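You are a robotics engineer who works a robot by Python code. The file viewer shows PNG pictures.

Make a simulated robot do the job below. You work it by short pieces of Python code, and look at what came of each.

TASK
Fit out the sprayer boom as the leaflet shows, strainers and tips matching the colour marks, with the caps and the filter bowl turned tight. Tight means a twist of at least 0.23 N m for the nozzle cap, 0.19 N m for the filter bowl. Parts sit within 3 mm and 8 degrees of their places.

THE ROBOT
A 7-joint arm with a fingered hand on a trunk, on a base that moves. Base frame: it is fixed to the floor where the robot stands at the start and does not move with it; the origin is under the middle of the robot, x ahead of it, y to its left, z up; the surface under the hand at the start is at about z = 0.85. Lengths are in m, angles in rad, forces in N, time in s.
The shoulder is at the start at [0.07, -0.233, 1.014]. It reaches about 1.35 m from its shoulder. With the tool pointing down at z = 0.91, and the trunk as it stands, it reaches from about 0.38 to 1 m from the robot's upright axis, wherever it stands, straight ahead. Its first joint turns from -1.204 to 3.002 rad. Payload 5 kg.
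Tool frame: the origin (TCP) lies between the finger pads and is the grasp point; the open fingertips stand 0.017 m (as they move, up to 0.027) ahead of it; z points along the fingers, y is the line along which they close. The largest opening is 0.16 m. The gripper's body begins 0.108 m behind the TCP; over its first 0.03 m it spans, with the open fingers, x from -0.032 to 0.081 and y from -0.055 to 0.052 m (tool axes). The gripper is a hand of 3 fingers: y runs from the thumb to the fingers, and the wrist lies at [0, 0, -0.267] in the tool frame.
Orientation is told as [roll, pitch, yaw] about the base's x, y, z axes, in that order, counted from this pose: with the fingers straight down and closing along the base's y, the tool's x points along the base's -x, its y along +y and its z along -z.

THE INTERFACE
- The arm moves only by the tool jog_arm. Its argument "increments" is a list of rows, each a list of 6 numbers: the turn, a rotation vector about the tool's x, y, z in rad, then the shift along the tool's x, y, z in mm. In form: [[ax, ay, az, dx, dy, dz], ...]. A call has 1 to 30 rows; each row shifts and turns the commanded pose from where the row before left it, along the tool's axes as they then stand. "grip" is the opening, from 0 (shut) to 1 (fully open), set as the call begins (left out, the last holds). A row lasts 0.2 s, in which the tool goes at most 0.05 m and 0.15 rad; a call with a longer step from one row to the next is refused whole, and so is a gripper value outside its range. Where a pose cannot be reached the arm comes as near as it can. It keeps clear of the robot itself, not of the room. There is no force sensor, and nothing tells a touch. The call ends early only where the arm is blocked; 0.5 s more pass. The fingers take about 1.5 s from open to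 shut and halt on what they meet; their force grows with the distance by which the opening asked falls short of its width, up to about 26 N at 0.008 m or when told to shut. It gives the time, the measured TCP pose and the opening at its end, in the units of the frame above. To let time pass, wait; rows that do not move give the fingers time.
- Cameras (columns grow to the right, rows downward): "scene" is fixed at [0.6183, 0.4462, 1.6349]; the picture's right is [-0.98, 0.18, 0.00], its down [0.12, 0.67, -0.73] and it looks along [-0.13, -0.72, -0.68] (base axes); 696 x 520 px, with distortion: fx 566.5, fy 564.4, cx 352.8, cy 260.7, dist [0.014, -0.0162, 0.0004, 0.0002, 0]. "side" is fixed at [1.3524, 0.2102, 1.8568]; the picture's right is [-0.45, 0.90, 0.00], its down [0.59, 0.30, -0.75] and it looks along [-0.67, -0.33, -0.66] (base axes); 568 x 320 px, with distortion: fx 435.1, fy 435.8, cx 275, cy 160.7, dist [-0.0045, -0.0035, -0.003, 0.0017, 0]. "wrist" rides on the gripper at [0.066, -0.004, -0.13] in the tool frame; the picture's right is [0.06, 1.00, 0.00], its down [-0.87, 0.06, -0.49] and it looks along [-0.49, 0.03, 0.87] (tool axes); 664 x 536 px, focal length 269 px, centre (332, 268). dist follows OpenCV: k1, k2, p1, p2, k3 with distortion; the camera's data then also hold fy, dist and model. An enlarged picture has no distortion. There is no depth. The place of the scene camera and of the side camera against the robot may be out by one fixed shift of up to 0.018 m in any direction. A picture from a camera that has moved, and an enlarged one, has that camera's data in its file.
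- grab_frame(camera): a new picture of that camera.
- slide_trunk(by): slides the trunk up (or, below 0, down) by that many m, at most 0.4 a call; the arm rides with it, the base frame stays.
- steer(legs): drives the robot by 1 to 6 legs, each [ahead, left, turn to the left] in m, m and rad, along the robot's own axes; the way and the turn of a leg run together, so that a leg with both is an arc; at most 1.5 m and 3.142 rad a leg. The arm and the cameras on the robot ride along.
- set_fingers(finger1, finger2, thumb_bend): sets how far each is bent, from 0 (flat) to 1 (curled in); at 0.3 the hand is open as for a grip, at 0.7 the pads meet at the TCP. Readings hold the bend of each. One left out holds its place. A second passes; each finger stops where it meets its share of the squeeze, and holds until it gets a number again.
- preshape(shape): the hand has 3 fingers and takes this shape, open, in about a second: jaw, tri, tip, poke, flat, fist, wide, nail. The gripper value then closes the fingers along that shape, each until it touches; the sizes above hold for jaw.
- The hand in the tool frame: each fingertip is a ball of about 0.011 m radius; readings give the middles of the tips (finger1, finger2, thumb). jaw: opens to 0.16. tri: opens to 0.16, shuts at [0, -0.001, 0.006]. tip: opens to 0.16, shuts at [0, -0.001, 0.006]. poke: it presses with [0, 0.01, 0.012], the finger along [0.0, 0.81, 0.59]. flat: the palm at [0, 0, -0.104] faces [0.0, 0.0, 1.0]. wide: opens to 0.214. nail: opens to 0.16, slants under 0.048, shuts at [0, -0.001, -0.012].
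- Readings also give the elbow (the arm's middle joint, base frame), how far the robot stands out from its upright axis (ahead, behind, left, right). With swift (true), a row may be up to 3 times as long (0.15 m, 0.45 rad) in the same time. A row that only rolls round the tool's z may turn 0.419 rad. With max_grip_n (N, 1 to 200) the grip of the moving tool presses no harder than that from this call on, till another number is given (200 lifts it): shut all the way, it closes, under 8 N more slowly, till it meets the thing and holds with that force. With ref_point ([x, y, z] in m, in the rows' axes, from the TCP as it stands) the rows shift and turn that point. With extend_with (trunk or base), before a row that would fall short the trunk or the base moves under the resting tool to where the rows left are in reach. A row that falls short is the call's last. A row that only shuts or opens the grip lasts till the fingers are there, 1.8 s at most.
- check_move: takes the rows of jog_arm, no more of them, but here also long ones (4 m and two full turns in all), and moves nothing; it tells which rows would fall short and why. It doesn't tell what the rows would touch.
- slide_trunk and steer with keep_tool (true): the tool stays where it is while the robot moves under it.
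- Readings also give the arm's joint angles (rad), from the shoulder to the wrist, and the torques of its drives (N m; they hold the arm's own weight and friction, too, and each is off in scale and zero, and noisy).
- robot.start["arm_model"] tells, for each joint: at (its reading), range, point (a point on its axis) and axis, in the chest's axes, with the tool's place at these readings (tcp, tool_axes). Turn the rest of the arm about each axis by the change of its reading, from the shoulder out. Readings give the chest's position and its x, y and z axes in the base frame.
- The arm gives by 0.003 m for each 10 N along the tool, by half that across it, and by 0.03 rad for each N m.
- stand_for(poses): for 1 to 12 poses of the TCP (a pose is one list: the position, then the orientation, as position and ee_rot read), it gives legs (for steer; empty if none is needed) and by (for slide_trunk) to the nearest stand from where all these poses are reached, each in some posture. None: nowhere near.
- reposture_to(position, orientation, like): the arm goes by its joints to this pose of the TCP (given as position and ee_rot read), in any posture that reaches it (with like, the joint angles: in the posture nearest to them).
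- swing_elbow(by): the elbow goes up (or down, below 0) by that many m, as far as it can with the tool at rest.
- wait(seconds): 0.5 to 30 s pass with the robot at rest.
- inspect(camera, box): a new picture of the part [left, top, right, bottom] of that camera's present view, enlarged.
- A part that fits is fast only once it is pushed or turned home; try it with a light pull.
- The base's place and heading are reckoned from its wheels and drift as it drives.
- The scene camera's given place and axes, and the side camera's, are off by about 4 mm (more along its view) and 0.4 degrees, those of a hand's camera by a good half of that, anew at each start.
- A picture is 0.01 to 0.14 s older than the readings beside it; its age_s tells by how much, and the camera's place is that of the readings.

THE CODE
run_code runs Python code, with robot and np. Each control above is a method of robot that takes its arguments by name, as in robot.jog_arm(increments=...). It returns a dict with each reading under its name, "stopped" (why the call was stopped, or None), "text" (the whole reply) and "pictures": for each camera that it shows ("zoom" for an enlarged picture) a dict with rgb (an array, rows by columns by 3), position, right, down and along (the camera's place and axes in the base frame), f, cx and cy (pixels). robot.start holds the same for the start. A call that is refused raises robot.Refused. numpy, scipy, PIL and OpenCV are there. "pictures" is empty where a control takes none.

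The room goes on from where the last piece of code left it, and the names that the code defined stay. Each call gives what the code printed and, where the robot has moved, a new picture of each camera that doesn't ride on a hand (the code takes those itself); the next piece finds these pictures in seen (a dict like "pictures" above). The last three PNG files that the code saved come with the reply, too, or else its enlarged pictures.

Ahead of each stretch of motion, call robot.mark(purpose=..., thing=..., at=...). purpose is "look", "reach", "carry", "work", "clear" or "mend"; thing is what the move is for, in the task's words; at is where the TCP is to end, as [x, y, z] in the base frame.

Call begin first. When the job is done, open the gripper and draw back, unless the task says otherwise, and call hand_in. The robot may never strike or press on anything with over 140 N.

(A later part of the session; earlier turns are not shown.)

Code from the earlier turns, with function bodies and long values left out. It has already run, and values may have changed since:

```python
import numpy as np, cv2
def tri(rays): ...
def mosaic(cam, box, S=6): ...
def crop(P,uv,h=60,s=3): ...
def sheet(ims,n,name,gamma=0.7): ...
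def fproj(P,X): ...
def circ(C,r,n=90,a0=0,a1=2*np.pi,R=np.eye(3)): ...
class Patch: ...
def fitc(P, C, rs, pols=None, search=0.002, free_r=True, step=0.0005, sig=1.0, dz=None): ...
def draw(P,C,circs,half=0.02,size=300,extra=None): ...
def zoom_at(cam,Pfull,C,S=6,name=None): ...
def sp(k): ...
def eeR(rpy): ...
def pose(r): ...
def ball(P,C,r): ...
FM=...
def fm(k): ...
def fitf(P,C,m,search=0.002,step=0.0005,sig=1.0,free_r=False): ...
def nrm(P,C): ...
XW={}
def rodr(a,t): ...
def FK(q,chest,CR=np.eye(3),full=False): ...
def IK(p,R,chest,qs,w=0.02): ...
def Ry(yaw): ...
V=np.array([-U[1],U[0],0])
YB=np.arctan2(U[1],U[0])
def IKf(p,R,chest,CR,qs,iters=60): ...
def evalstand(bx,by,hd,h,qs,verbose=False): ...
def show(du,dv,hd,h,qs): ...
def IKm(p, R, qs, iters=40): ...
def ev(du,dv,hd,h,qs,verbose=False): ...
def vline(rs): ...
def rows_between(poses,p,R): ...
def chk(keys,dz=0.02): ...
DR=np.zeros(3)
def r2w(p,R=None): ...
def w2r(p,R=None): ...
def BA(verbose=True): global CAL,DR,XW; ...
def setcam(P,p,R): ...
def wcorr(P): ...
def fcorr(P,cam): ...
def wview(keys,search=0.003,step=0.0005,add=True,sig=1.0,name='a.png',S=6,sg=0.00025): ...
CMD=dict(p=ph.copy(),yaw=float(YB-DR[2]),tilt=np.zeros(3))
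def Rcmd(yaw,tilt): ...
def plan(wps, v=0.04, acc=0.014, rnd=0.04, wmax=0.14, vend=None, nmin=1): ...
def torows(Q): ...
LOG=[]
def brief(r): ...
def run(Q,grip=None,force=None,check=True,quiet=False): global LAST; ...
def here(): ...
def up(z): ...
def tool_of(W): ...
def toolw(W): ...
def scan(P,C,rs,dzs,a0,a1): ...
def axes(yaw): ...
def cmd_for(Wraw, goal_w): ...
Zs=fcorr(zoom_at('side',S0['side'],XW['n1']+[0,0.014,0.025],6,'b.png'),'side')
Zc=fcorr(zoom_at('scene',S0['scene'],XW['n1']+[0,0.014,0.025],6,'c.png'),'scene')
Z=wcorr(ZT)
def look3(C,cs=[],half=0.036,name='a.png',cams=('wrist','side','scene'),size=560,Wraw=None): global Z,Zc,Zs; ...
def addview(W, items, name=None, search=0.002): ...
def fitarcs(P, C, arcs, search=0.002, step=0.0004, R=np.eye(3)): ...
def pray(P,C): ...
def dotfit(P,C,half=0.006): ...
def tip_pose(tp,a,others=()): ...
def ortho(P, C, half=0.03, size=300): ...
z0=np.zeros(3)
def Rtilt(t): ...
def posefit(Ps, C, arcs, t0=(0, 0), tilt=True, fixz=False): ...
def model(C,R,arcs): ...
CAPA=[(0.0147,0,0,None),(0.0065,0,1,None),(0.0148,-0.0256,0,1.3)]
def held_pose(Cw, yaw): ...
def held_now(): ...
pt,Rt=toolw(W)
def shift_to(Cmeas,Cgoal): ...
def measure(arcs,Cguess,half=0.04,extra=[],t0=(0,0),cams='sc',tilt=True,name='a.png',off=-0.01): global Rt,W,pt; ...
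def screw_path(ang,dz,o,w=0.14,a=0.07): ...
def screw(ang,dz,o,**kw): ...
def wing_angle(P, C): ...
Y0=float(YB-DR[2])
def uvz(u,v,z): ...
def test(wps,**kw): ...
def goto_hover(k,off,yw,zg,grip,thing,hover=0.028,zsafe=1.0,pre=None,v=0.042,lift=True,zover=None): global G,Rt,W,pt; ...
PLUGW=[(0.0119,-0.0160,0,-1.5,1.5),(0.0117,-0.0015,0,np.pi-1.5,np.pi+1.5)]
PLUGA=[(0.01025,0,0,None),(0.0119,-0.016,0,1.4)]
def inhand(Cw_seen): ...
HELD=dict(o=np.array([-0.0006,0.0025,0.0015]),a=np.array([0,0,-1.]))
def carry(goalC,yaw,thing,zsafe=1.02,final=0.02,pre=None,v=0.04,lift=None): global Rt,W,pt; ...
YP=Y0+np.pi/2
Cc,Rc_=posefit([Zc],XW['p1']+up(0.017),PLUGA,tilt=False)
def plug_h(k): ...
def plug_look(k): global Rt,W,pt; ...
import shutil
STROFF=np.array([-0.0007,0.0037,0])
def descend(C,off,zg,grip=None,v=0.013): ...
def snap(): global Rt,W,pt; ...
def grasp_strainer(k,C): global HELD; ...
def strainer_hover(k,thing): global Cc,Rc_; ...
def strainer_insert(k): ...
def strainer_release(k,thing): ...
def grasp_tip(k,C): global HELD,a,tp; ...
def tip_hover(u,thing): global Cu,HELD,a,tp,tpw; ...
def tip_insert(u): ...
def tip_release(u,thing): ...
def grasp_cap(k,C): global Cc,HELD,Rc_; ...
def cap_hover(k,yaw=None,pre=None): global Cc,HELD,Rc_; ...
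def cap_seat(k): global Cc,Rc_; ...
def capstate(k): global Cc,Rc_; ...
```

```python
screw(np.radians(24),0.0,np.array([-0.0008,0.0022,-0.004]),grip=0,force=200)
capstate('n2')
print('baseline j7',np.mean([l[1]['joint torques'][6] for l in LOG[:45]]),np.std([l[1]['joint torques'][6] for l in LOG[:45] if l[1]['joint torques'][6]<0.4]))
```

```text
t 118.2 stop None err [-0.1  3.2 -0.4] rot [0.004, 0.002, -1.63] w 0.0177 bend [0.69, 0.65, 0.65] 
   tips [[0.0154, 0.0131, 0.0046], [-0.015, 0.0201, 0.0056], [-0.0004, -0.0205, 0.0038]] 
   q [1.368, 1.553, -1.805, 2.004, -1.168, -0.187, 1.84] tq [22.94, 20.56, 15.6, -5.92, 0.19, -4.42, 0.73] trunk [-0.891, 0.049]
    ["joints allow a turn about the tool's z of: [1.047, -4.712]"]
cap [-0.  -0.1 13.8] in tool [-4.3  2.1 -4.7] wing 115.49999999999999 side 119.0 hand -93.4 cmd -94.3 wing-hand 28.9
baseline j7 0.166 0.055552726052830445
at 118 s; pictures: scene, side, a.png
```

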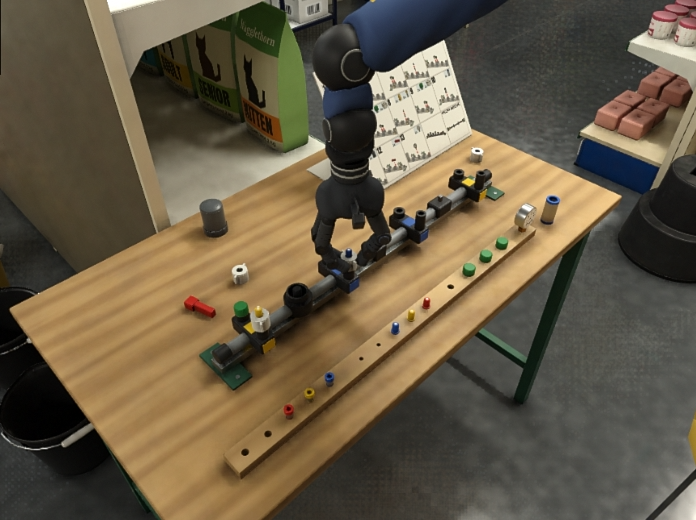

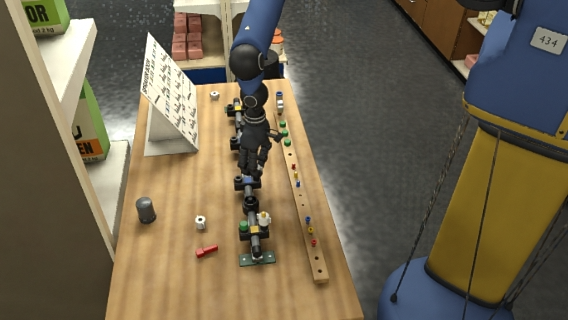

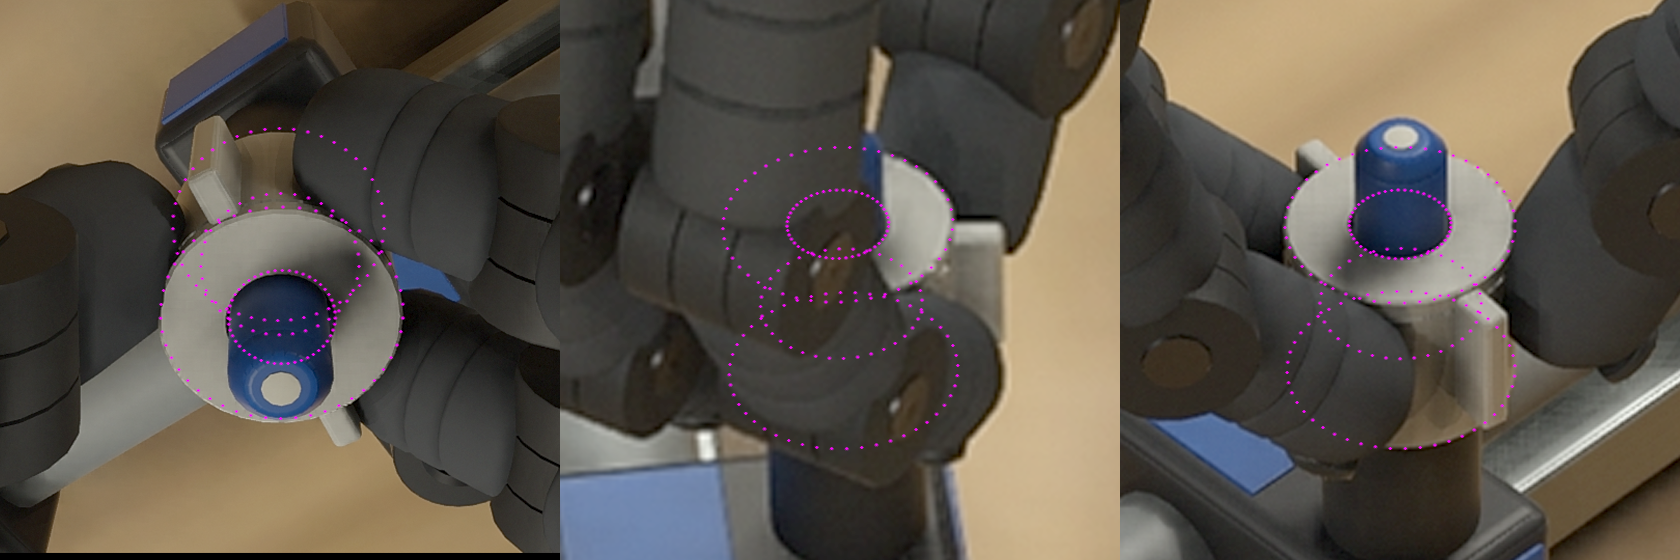

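```python
def cap_release(k):
    robot.mark(purpose='clear',thing='nozzle cap',at=list(map(float,CMD['p']+up(0.05))))
    run(here(),grip=0.3); capstate(k); shutil.copy('a.png','b.png')
cap_release('n2')
PLUGOFF=np.array([-0.0004,0.0030,0])
def plug_hover(k,**kw):
    goto_hover(k,PLUGOFF,YB,0.8887,0.25,'green plug',zsafe=0.995,**kw)
    C=fitarcs(Z,XW[k],PLUGW,0.003); print('outline',np.round((C-XW[k])*1000,2),np.round(Rt.T@(C-pt)*1000,2)); return C
C=plug_hover('g2')
```

```text
t 119.5 stop None err [0.3 0.2 0.7] rot [0.005, 0.003, -1.644] w 0.0489 bend [0.57, 0.58, 0.58] 
   tips [[0.0152, 0.0361, 0.0062], [-0.0146, 0.0342, 0.0058], [0.0001, -0.0367, 0.0046]] 
   q [1.37, 1.553, -1.803, 1.998, -1.171, -0.183, 1.85] tq [19.28, 13.8, 11.66, 3.26, 0.27, 0.26, 0.03] trunk [-0.891, 0.049]
    ["joints allow a turn about the tool's z of: [1.047, -4.712]"]
cap [-0.  -0.  13.8] in tool [-1.1  1.  -4.3] wing 116.00000000000001 side 29.999999999999996 hand -94.3 cmd -94.3 wing-hand 30.3
rows 21
t 124.0 stop None err [-0.4 -1.4 -1.1] rot [0.007, -0.002, 0.609] w 0.0402 bend [0.6, 0.6, 0.6] 
   tips [[0.0144, 0.0294, 0.0064], [-0.0148, 0.0306, 0.0065], [-0.0003, -0.0318, 0.0048]] 
   q [1.258, 1.925, -1.943, 2.149, -0.942, -0.25, -0.693] tq [-2.63, 23.7, 9.91, 4.75, 0.07, 0.0, 0.13] trunk [-0.891, 0.049]
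    ["joints allow a turn about the tool's z of: [3.665, -2.269]"]
seen-model [1.43 0.68 0.  ] in tool [-2.42  1.83 28.76] tool-goal [-0.82  0.26 26.62]
outline [0.89 0.48 0.  ] [-1.86  1.98 28.76]
at 124 s; pictures: scene, side, b.png, a.png
```

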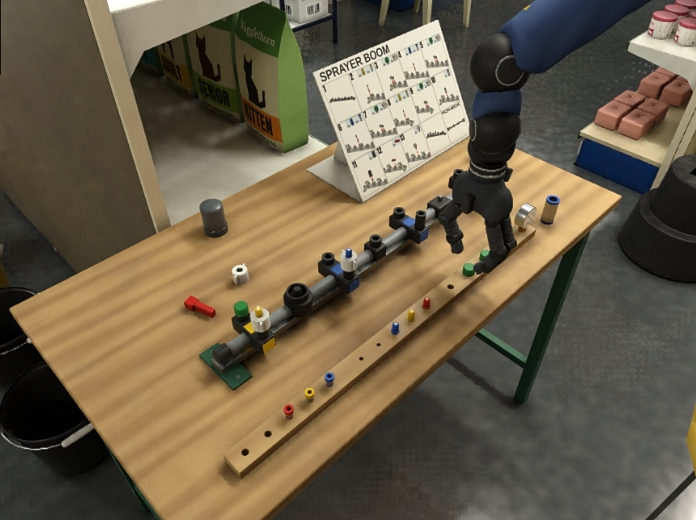

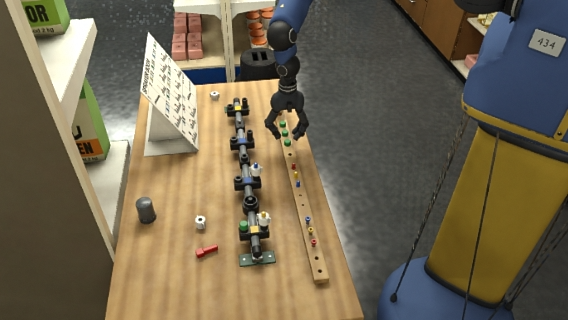

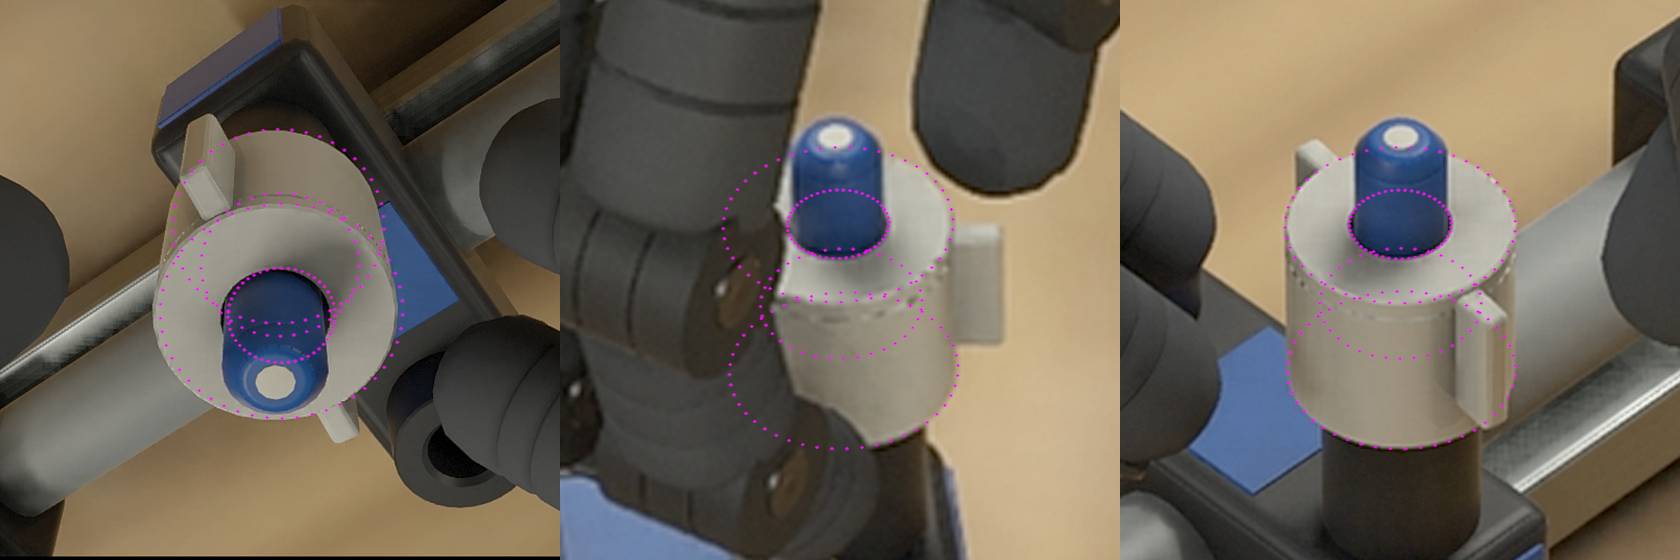

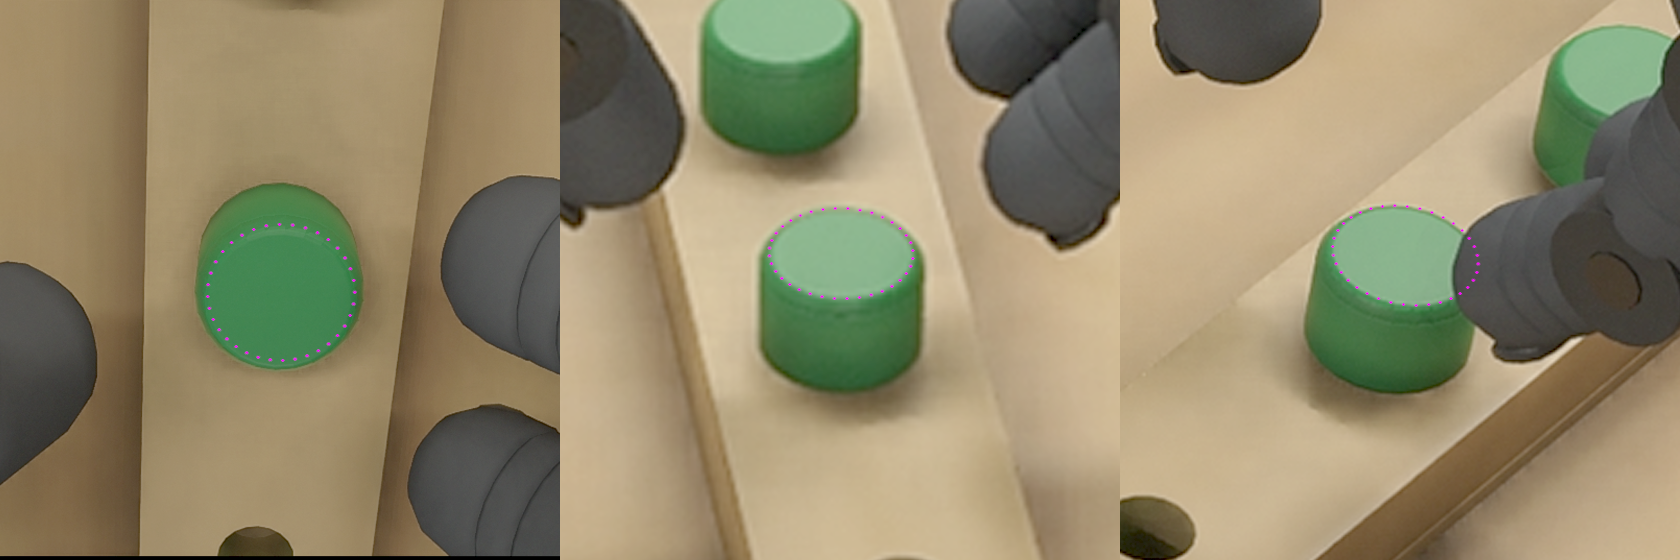

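```python
PLUGS=[(0.01025,0,0,None),(0.0119,-0.016,0,1.4),(0.0057,-0.0272,0,1.3)]
def grasp_plug(k,C):
    global HELD
    descend(C,PLUGOFF,0.8887)
    run(here(),grip=0,force=12); snap(); look3(XW[k]-up(0.005),[(XW[k],.01025)],0.03,'b.png')
    C=fitarcs(Z,XW[k]+up(0.0005),PLUGW,0.003); o=Rt.T@(C-pt); print('in tool',np.round(o*1000,1))
    HELD=dict(o=o,a=np.array([0,0,-1.])); return np.linalg.norm((o-PLUGOFF)[:2])
def plug_over(k,yaw,pre=None):
    global Cc,Rc_,dplug
    carry(XW[k]+up(0.038),yaw,'green plug',zsafe=1.025,pre=pre)
    snap(); Cg,_=held_now(); look3(XW[k]+up(0.02),[],0.036)
    Cp=fitarcs(Z,XW[k],[(0.0119,0,0,-1.3,1.3),(0.006,-0.0012,1,-1.0,1.0),(0.0072,0,0,-1,1)]); Cw=fitarcs(Z,Cg,PLUGW,0.002)
    Ct=fitarcs(Zc,Cg,[(0.01025,0,0,-np.pi,np.pi),(0.0119,-0.016,0,-1.3,1.3)]); Cs=fitarcs(Zc,Cg,[(0.0057,-0.0272,0,-1.4,1.4)])
    Cc,e=tri([pray(Zc,Ct),pray(Z,Cw-(Cp-XW[k]))]); 
    print('wrist',np.round((Cw-Cp)*1000,1),'scene head',np.round((Ct-XW[k])*1000,1),'scene spigot',np.round((Cs-XW[k])*1000,1),'tri',np.round((Cc-XW[k])*1000,1),round(e[0]*1000,2))
    dplug=(Cc-XW[k])+0.7*np.r_[(Cs-Ct)[:2],0]; print('aim error',np.round(dplug*1000,1))
    sheet([draw(Z,XW[k]+up(0.02),[(Cw-up(.016),.012),(Cw,.01025),(Cp,.012)],0.03,600),draw(Zc,XW[k]+up(0.02),[(Ct,.01025),(Ct-up(.016),.012),(Cs-up(.0272),.0057),(XW[k],.012)],0.03,600),draw(Zs,XW[k]+up(0.02),[(Cc,.01025),(XW[k],.012)],0.03,600)],3,'a.png',0.55)
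e=grasp_plug('g2',C)
if e<0.002: plug_over('p2',YP)
```

```text
corr [1.71 0.22] zerr -1.2
t 125.9 stop None err [-0.1 -1.3 -0.3] rot [0.005, -0.002, 0.607] w 0.0402 bend [0.6, 0.6, 0.6] 
   tips [[0.0144, 0.0294, 0.0064], [-0.0148, 0.0306, 0.0065], [-0.0003, -0.0318, 0.0048]] 
   q [1.239, 1.885, -1.991, 2.112, -0.869, -0.264, -0.702] tq [-2.55, 23.21, 8.97, 4.38, 0.06, 0.05, 0.22] trunk [-0.885, 0.055]
    ["joints allow a turn about the tool's z of: [3.665, -2.269]"]
t 127.9 stop None err [ 1.3 -2.5 -0.2] rot [0.003, -0.002, 0.607] w 0.0178 bend [0.64, 0.65, 0.68] 
   tips [[0.0148, 0.0217, 0.0059], [-0.0149, 0.0218, 0.0049], [-0.0004, -0.014, 0.0037]] 
   q [1.239, 1.885, -1.99, 2.114, -0.871, -0.264, -0.702] tq [-3.58, 24.13, 8.25, 5.46, -0.85, 0.73, 0.15] trunk [-0.885, 0.055]
    ["joints allow a turn about the tool's z of: [3.665, -2.269]"]
in tool [-0.5  6.9  1. ]
at 128 s; pictures: scene, side, b.png
```

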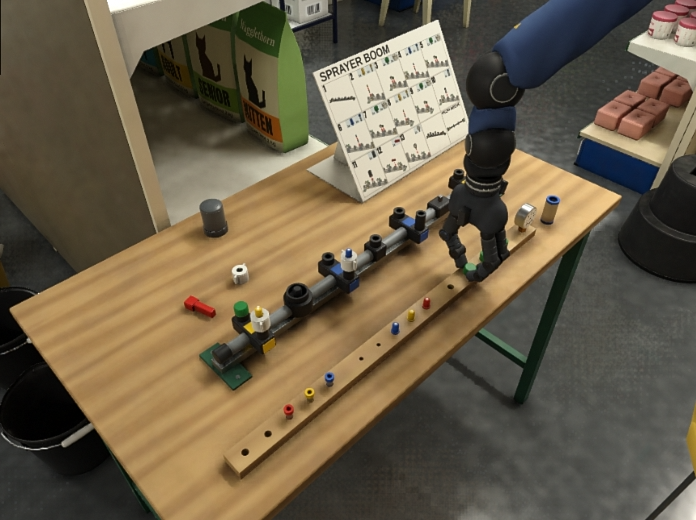

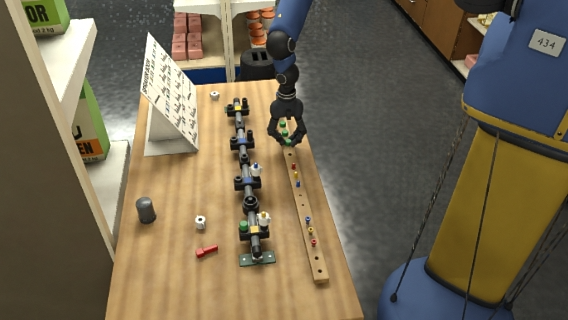

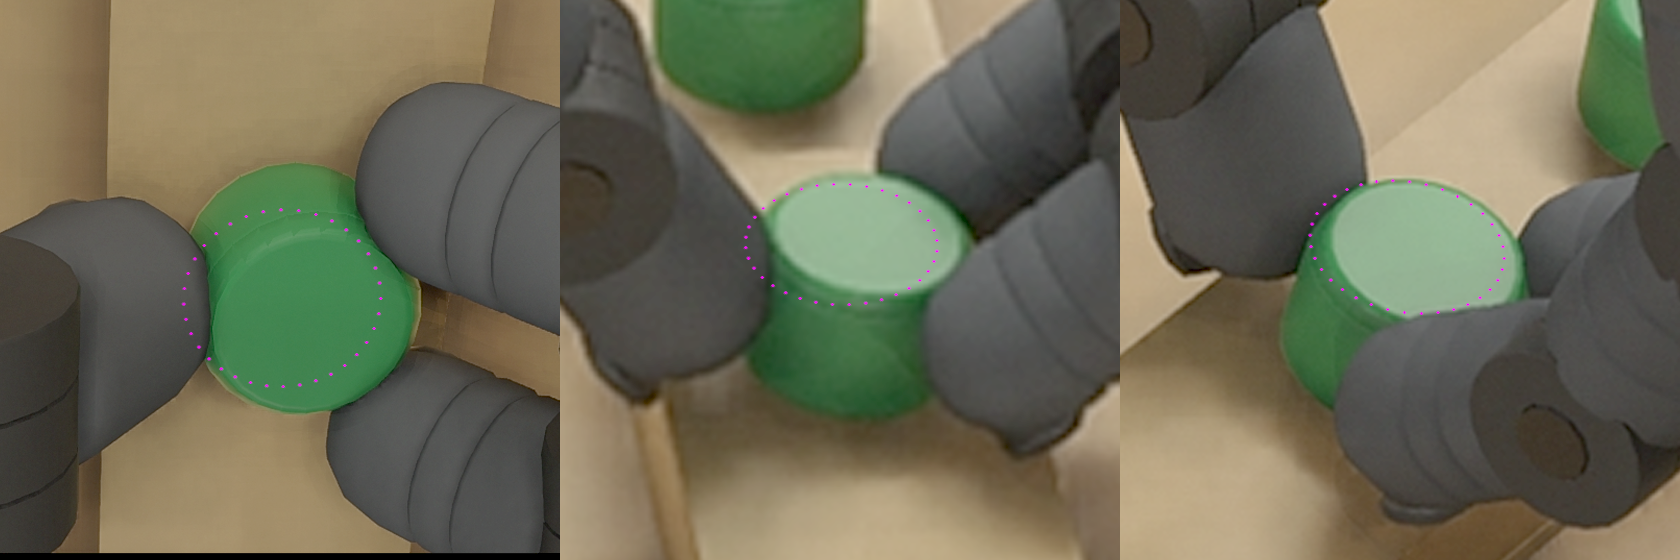

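```python
Cc,Rc_=posefit([Zs,Zc],XW['g2']+V*0.003+up(0.0008),PLUGA,t0=np.cross([0,0,1.],V*0.08)[:2]); print(np.round(Ry(YB).T@(Cc-XW['g2'])*1000,1),Ry(YB).T@Rc_[:,2])
sheet([draw(P,Cc-up(0.008),model(Cc,Rc_,PLUGA),0.026,560) for P in (Z,Zs,Zc)],3,'a.png',0.6)
```

```text
[-0.7  2.5 -1.8] [-0.0064  0.1134 -0.9935]
at 128 s; pictures: a.png
```

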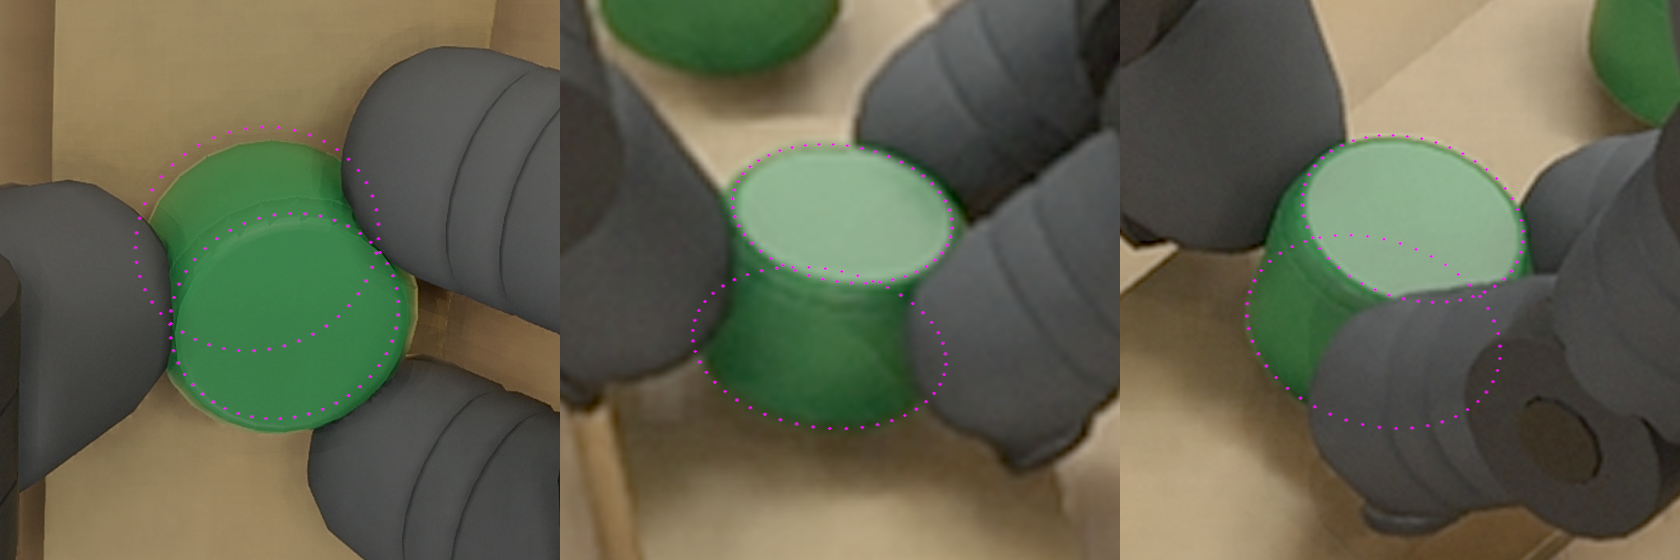

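```python
Cw=fitarcs(Z,Cc,[(0.0119,-0.0160,0,-1.5,1.5),(0.0117,-0.0015,0,np.pi-1.5,np.pi+1.5)],0.003,R=Rc_)
HELD=dict(o=Rt.T@(Cw-pt),a=Rt.T@Rc_[:,2]); print(HELD)
hp=held_pose(XW['p2']+up(0.038),YP); p0=CMD['p']
robot.mark(purpose='carry',thing='green plug',at=list(map(float,hp[0]-up(0.022))))
Q=plan([(p0-V*0.0012+up(0.003),Y0,z0),(np.r_[(p0-V*0.0005)[:2],1.025],Y0+0.08,z0),(np.r_[hp[0][:2],1.025],YP-0.03,hp[2]),hp],v=0.04,acc=0.010,vend=0.008,rnd=[0.002,0.06,0.03])
Q=np.vstack([np.r_[p0-V*0.0012+up(0.002),Y0,z0],Q]); run(Q)
def plug_measure(k):
    global Cc,Rc_,dplug
    snap(); Cg,t0=held_now(); look3(XW[k]+up(0.02),[],0.036)
    Cp=fitarcs(Z,XW[k],[(0.0119,0,0,-1.3,1.3),(0.006,-0.0012,1,-1.0,1.0),(0.0072,0,0,-1,1)]); Cw=fitarcs(Z,Cg,PLUGW,0.002)
    Ct=fitarcs(Zc,Cg,[(0.01025,0,0,-np.pi,np.pi),(0.0119,-0.016,0,-1.3,1.3)]); Cs=fitarcs(Zc,Cg,[(0.0057,-0.0272,0,-1.4,1.4)])
    Cc,e=tri([pray(Zc,Ct),pray(Z,Cw-(Cp-XW[k]))]); 
    print('wrist',np.round((Cw-Cp)*1000,1),'scene head',np.round((Ct-XW[k])*1000,1),'scene spigot',np.round((Cs-XW[k])*1000,1),'tri',np.round((Cc-XW[k])*1000,1),round(e[0]*1000,2))
    dplug=(Cc-XW[k])+0.7*np.r_[(Cs-Ct)[:2],0]; print('aim error',np.round(dplug*1000,1))
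    sheet([draw(Z,XW[k]+up(0.02),[(Cw-up(.016),.012),(Cw,.01025),(Cp,.012)],0.03,600),draw(Zc,XW[k]+up(0.02),[(Ct,.01025),(Ct-up(.016),.012),(Cs-up(.0272),.0057),(XW[k],.012)],0.03,600),draw(Zs,XW[k]+up(0.02),[(Cc,.01025),(XW[k],.012)],0.03,600)],3,'a.png',0.55)
plug_measure('p2')
```

```text
{'o': array([-0.0002,  0.0079, -0.0003]), 'a': array([-0.0084,  0.1196, -0.9927])}
t 133.0 stop None err [-1.  -0.1  0.3] rot [0.119, -0.009, 2.173] w 0.0168 bend [0.64, 0.65, 0.68] 
   tips [[0.0148, 0.0217, 0.0059], [-0.0149, 0.0218, 0.0049], [0.0004, -0.0128, 0.0047]] 
   q [1.237, 1.435, -1.597, 1.848, -1.353, -0.185, -1.969] tq [26.55, 23.47, 12.89, 3.05, -0.34, -0.13, 0.14] trunk [-0.885, 0.055]
    ["joints allow a turn about the tool's z of: [4.887, -0.873]"]
wrist [-0.4 -0.4 36.1] scene head [-0.3 -1.1 36.1] scene spigot [-0.4 -0.5 36.1] tri [-0.2 -0.5 36.6] 0.05
aim error [-0.3 -0.1 36.6]
at 133 s; pictures: scene, side, a.png
```

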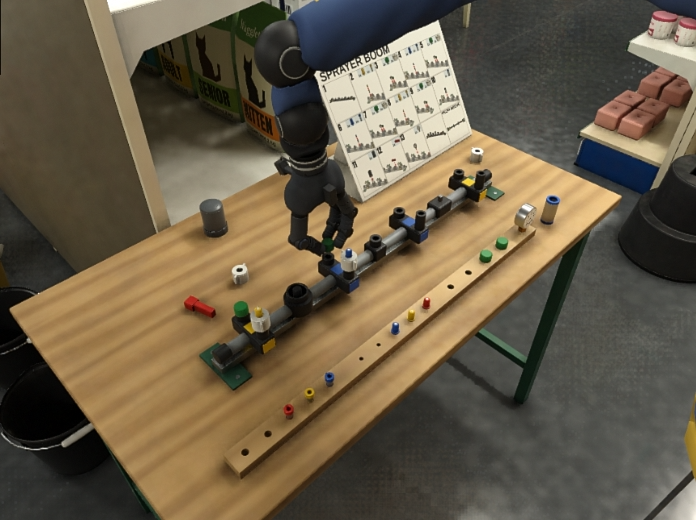

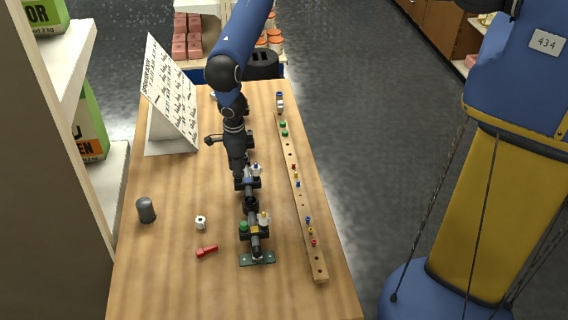

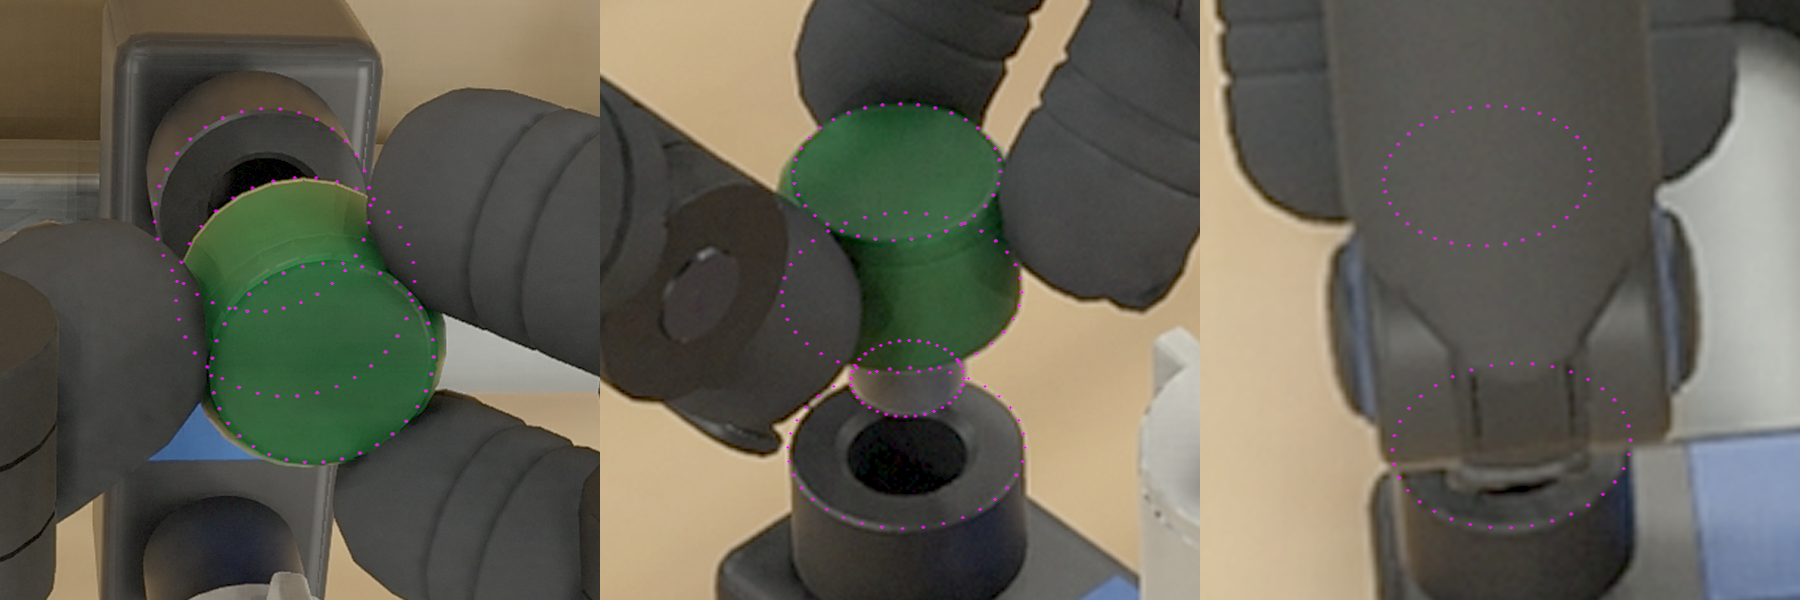

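```python
def plug_insert(k):
    y=CMD['yaw']; c=CMD['p']-[dplug[0],dplug[1],0]; seat=c-up(dplug[2]-0.016)
    run(plan([(c-up(0.006),y),(seat+up(0.003),y)],v=0.006,acc=0.004,rnd=0.003),quiet=True)
    robot.mark(purpose='work',thing='green plug',at=list(map(float,seat)))
    run(plan([(seat-up(0.009),y)],v=0.003,acc=0.003),grip=0,force=20); plug_look(k); return seat
seat=plug_insert('p2')
```

```text
t 135.7 stop None err [-0.2  0.6  6.9] rot [0.118, -0.005, 2.176] w 0.0169 bend [0.65, 0.65, 0.69] 
   tips [[0.0148, 0.0209, 0.0054], [-0.0139, 0.0208, 0.0053], [-0.0001, -0.0116, 0.0031]] 
   q [1.204, 1.417, -1.606, 1.82, -1.311, -0.199, -1.983] tq [17.64, 22.14, 5.86, -0.5, 0.32, -0.4, 0.17] trunk [-0.885, 0.055]
    ["joints allow a turn about the tool's z of: [4.887, -0.873]"]
gap mm -0.2
at 136 s; pictures: scene, side, a.png
```

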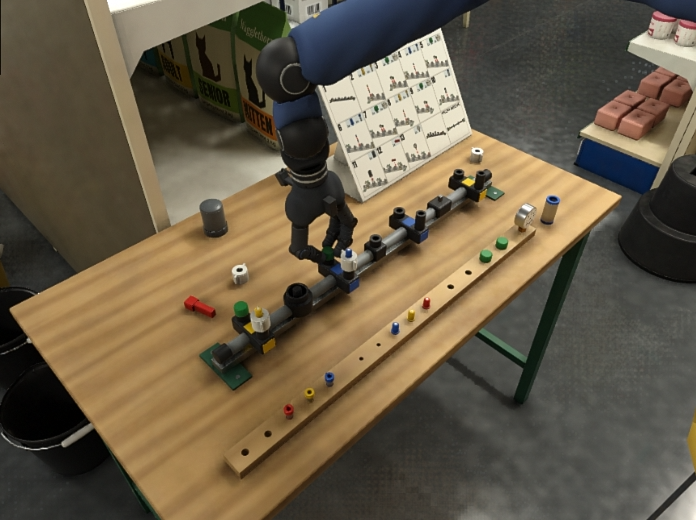

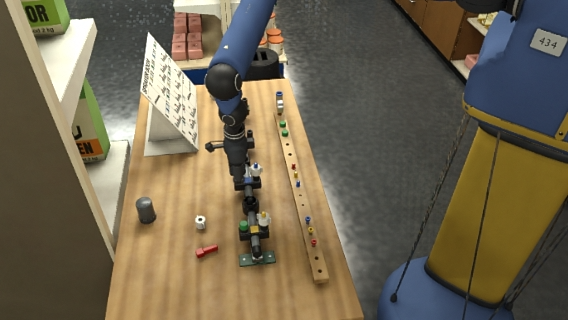

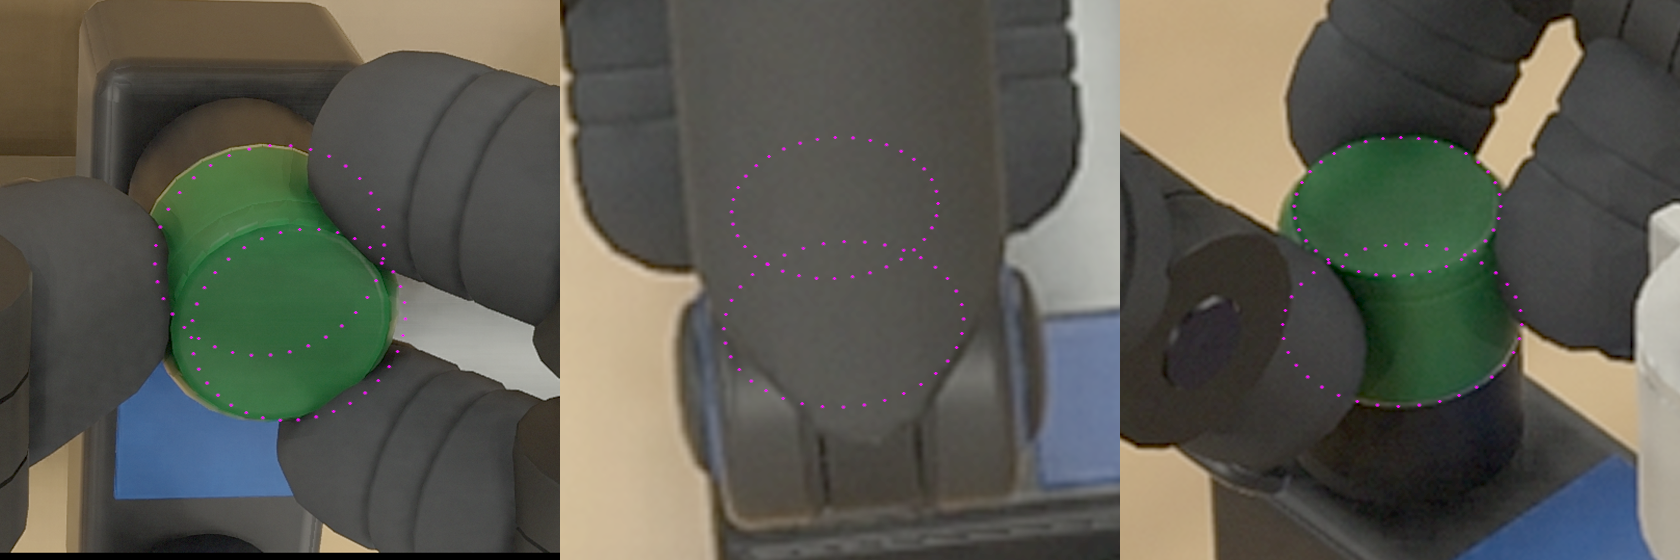

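```python
def plug_release():
    robot.mark(purpose='clear',thing='green plug',at=list(map(float,CMD['p']+up(0.08))))
    q=here(); Q=np.array([q,q]); Q[:,2]+=[0.004,0.0075]; run(Q,quiet=True)
    run(here(),grip=0.22,quiet=True)
plug_release()
C=goto_hover('s5',STROFF,YB,0.8945,None,'blue strainer',hover=0.025)
```

```text
rows 17
t 141.6 stop None err [-1.4  0.5  0.5] rot [-0.002, 0.002, 0.61] w 0.0359 bend [0.61, 0.61, 0.61] 
   tips [[0.0152, 0.028, 0.0054], [-0.0147, 0.0278, 0.0057], [0.0003, -0.0294, 0.0043]] 
   q [1.175, 1.246, -1.627, 2.175, -1.283, -0.351, 0.07] tq [31.18, 22.51, 11.6, 6.94, 0.17, 0.05, 0.14] trunk [-0.885, 0.055]
    ["joints allow a turn about the tool's z of: [2.967, -2.967]"]
seen-model [0.59 0.03 0.  ] in tool [-0.42  3.22 25.97] tool-goal [ 0.6   0.66 24.53]
at 142 s; pictures: scene, side, a.png
```

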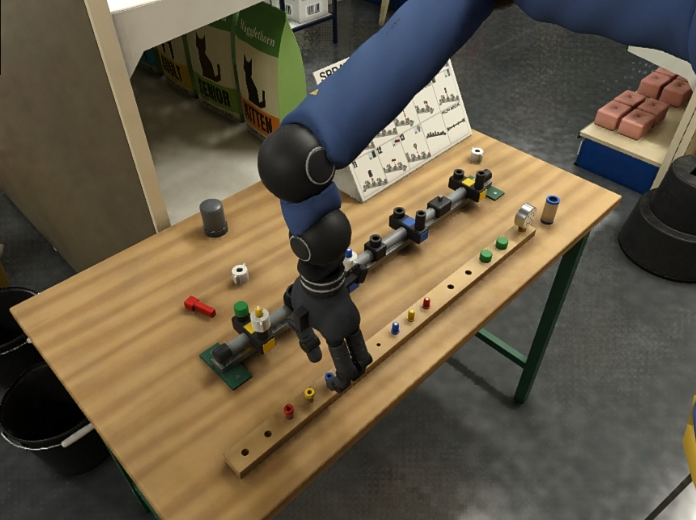

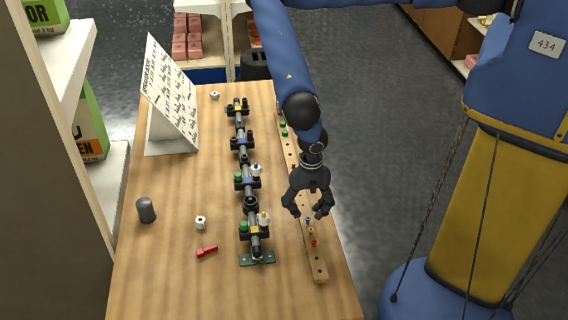

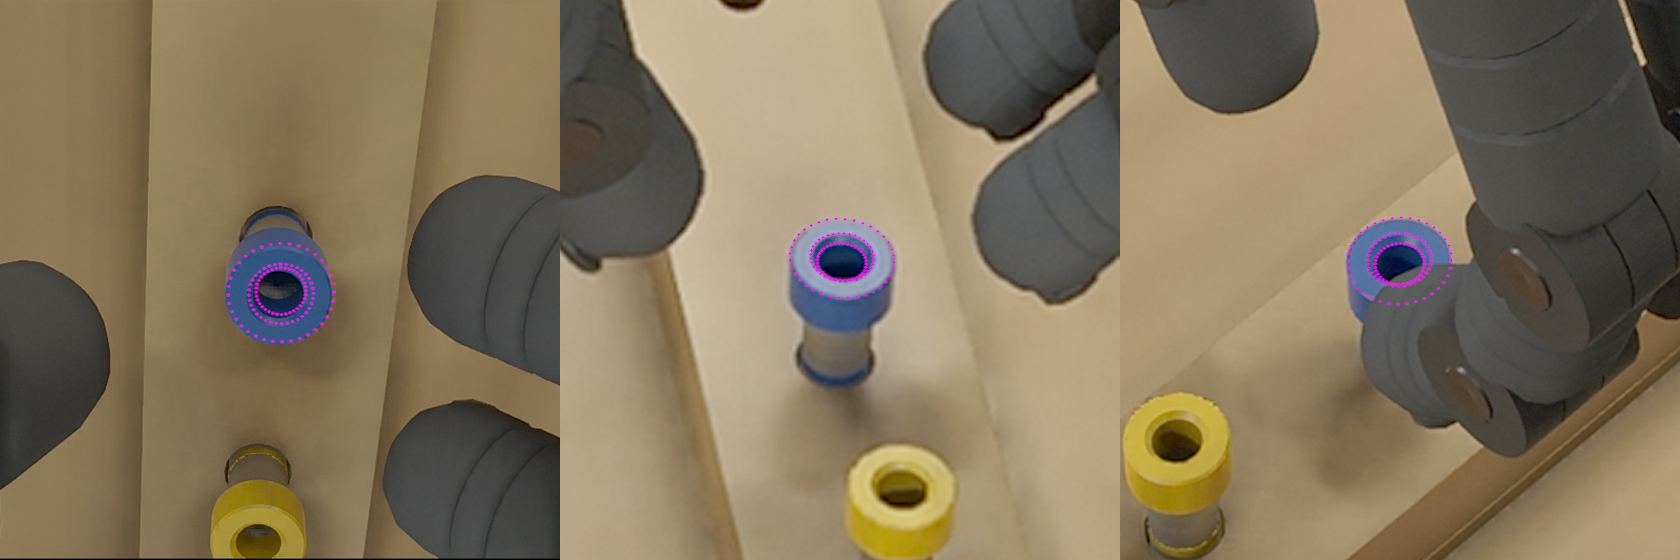

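```python
grasp_strainer('s5',C); shutil.copy('a.png','b.png')
if np.linalg.norm((HELD['o']-STROFF)[:2])<0.0012: strainer_hover('n3','blue strainer')
```

```text
corr [-0.   -0.62] zerr 0.0
t 142.9 stop None err [0.6 0.2 0.1] rot [-0.002, 0.001, 0.61] w 0.0184 bend [0.66, 0.66, 0.65] 
   tips [[0.0157, 0.02, 0.0066], [-0.0151, 0.0194, 0.006], [-0.0006, -0.0201, 0.0043]] 
   q [1.136, 1.234, -1.635, 2.143, -1.239, -0.379, 0.04] tq [30.65, 23.31, 11.27, 6.95, 0.14, 0.05, 0.07] trunk [-0.885, 0.055]
    ["joints allow a turn about the tool's z of: [2.967, -2.967]"]
t 144.0 stop None err [0.4 0.2 0.2] rot [-0.002, 0.001, 0.61] w 0.0024 bend [0.69, 0.7, 0.69] 
   tips [[0.015, 0.0118, 0.0059], [-0.0149, 0.01, 0.006], [-0.0002, -0.013, 0.0051]] 
   q [1.136, 1.234, -1.635, 2.143, -1.239, -0.379, 0.038] tq [30.78, 22.65, 11.35, 6.91, 0.18, -0.08, 0.16] trunk [-0.885, 0.055]
    ["joints allow a turn about the tool's z of: [2.967, -2.967]"]
wrist [1.14 1.81 0.  ] side [1.24 1.13 0.  ] in tool [ 0.64  3.97 -0.24]
at 144 s; pictures: scene, side, a.png, b.png
```

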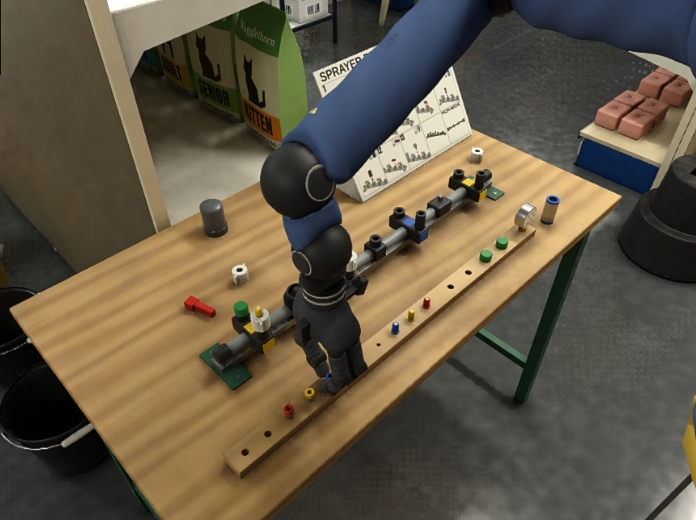

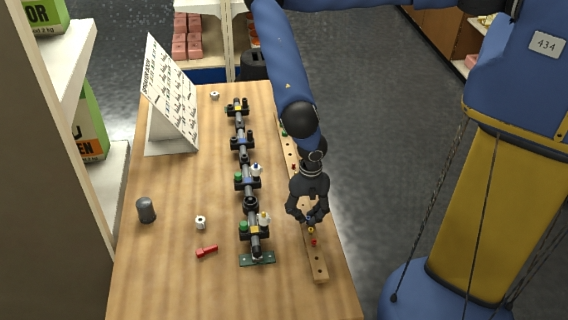

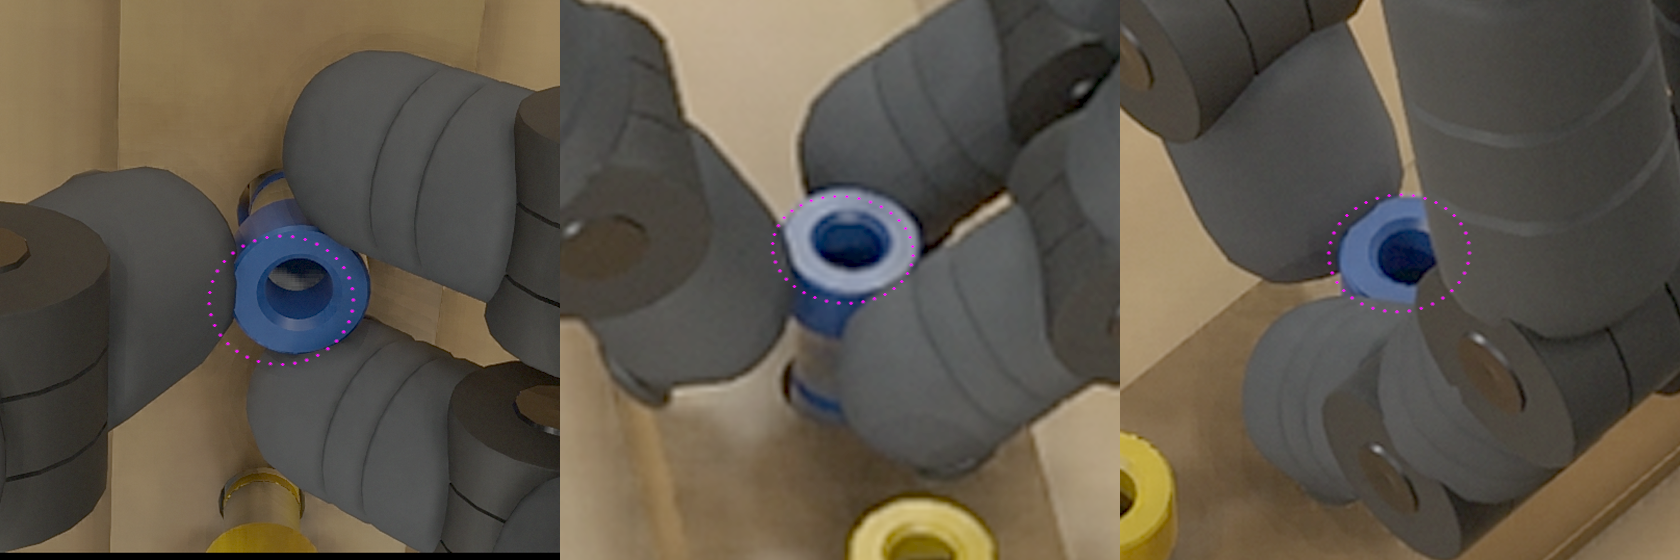

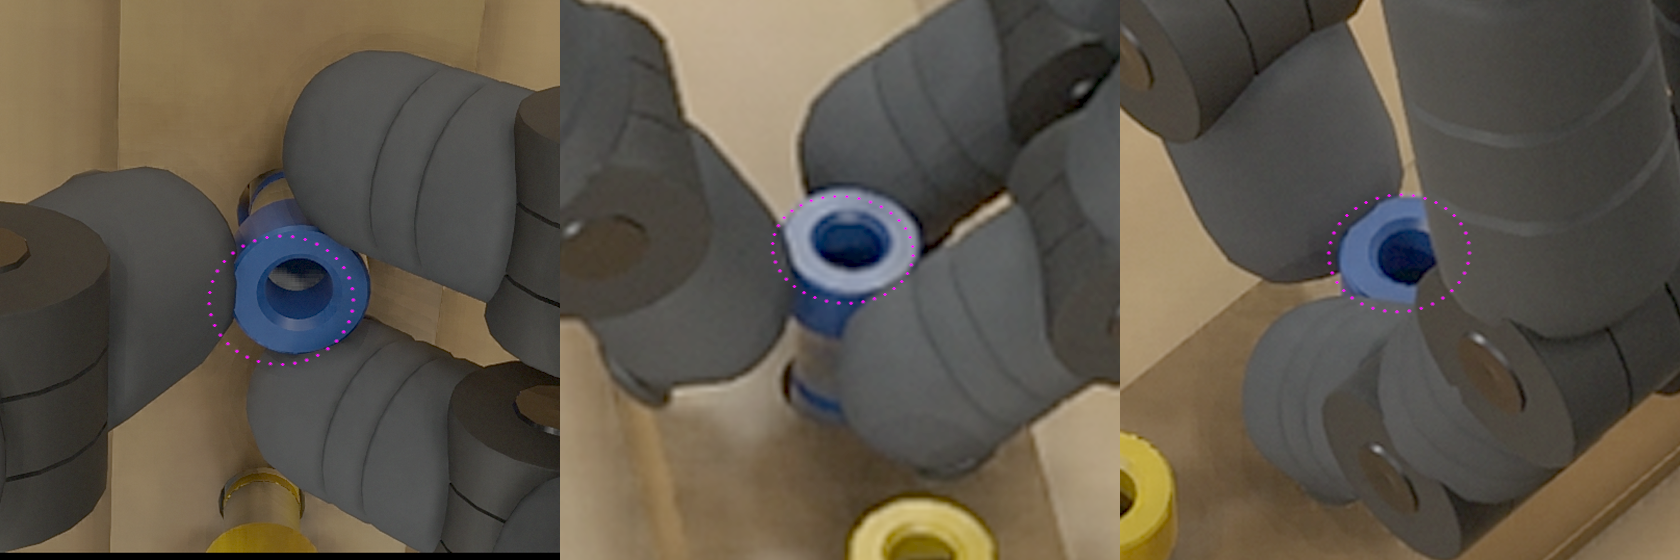

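```python
strainer_hover('n3','blue strainer')
```

```text
rows 17
t 147.9 stop None err [-1.1 -0.3  0.2] rot [0.0, 0.001, 0.61] w 0.0007 bend [0.69, 0.7, 0.7] 
   tips [[0.015, 0.0118, 0.0059], [-0.0149, 0.01, 0.006], [-0.0002, -0.0118, 0.0055]] 
   q [1.208, 1.859, -1.653, 1.95, -1.133, -0.07, -0.74] tq [3.61, 27.88, 12.26, 0.78, 0.16, -0.05, 0.23] trunk [-0.891, 0.049]
    ["joints allow a turn about the tool's z of: [3.665, -2.269]"]
pred [-0.4 -0.6 53.9] tri [-1.6  0.6 54.4] 0.36
top [-1.8  1.2 54.4] end [ 0.5 -0.1 18.5] axis [-0.0636  0.0355  0.9973]
at 148 s; pictures: scene, side, a.png
```

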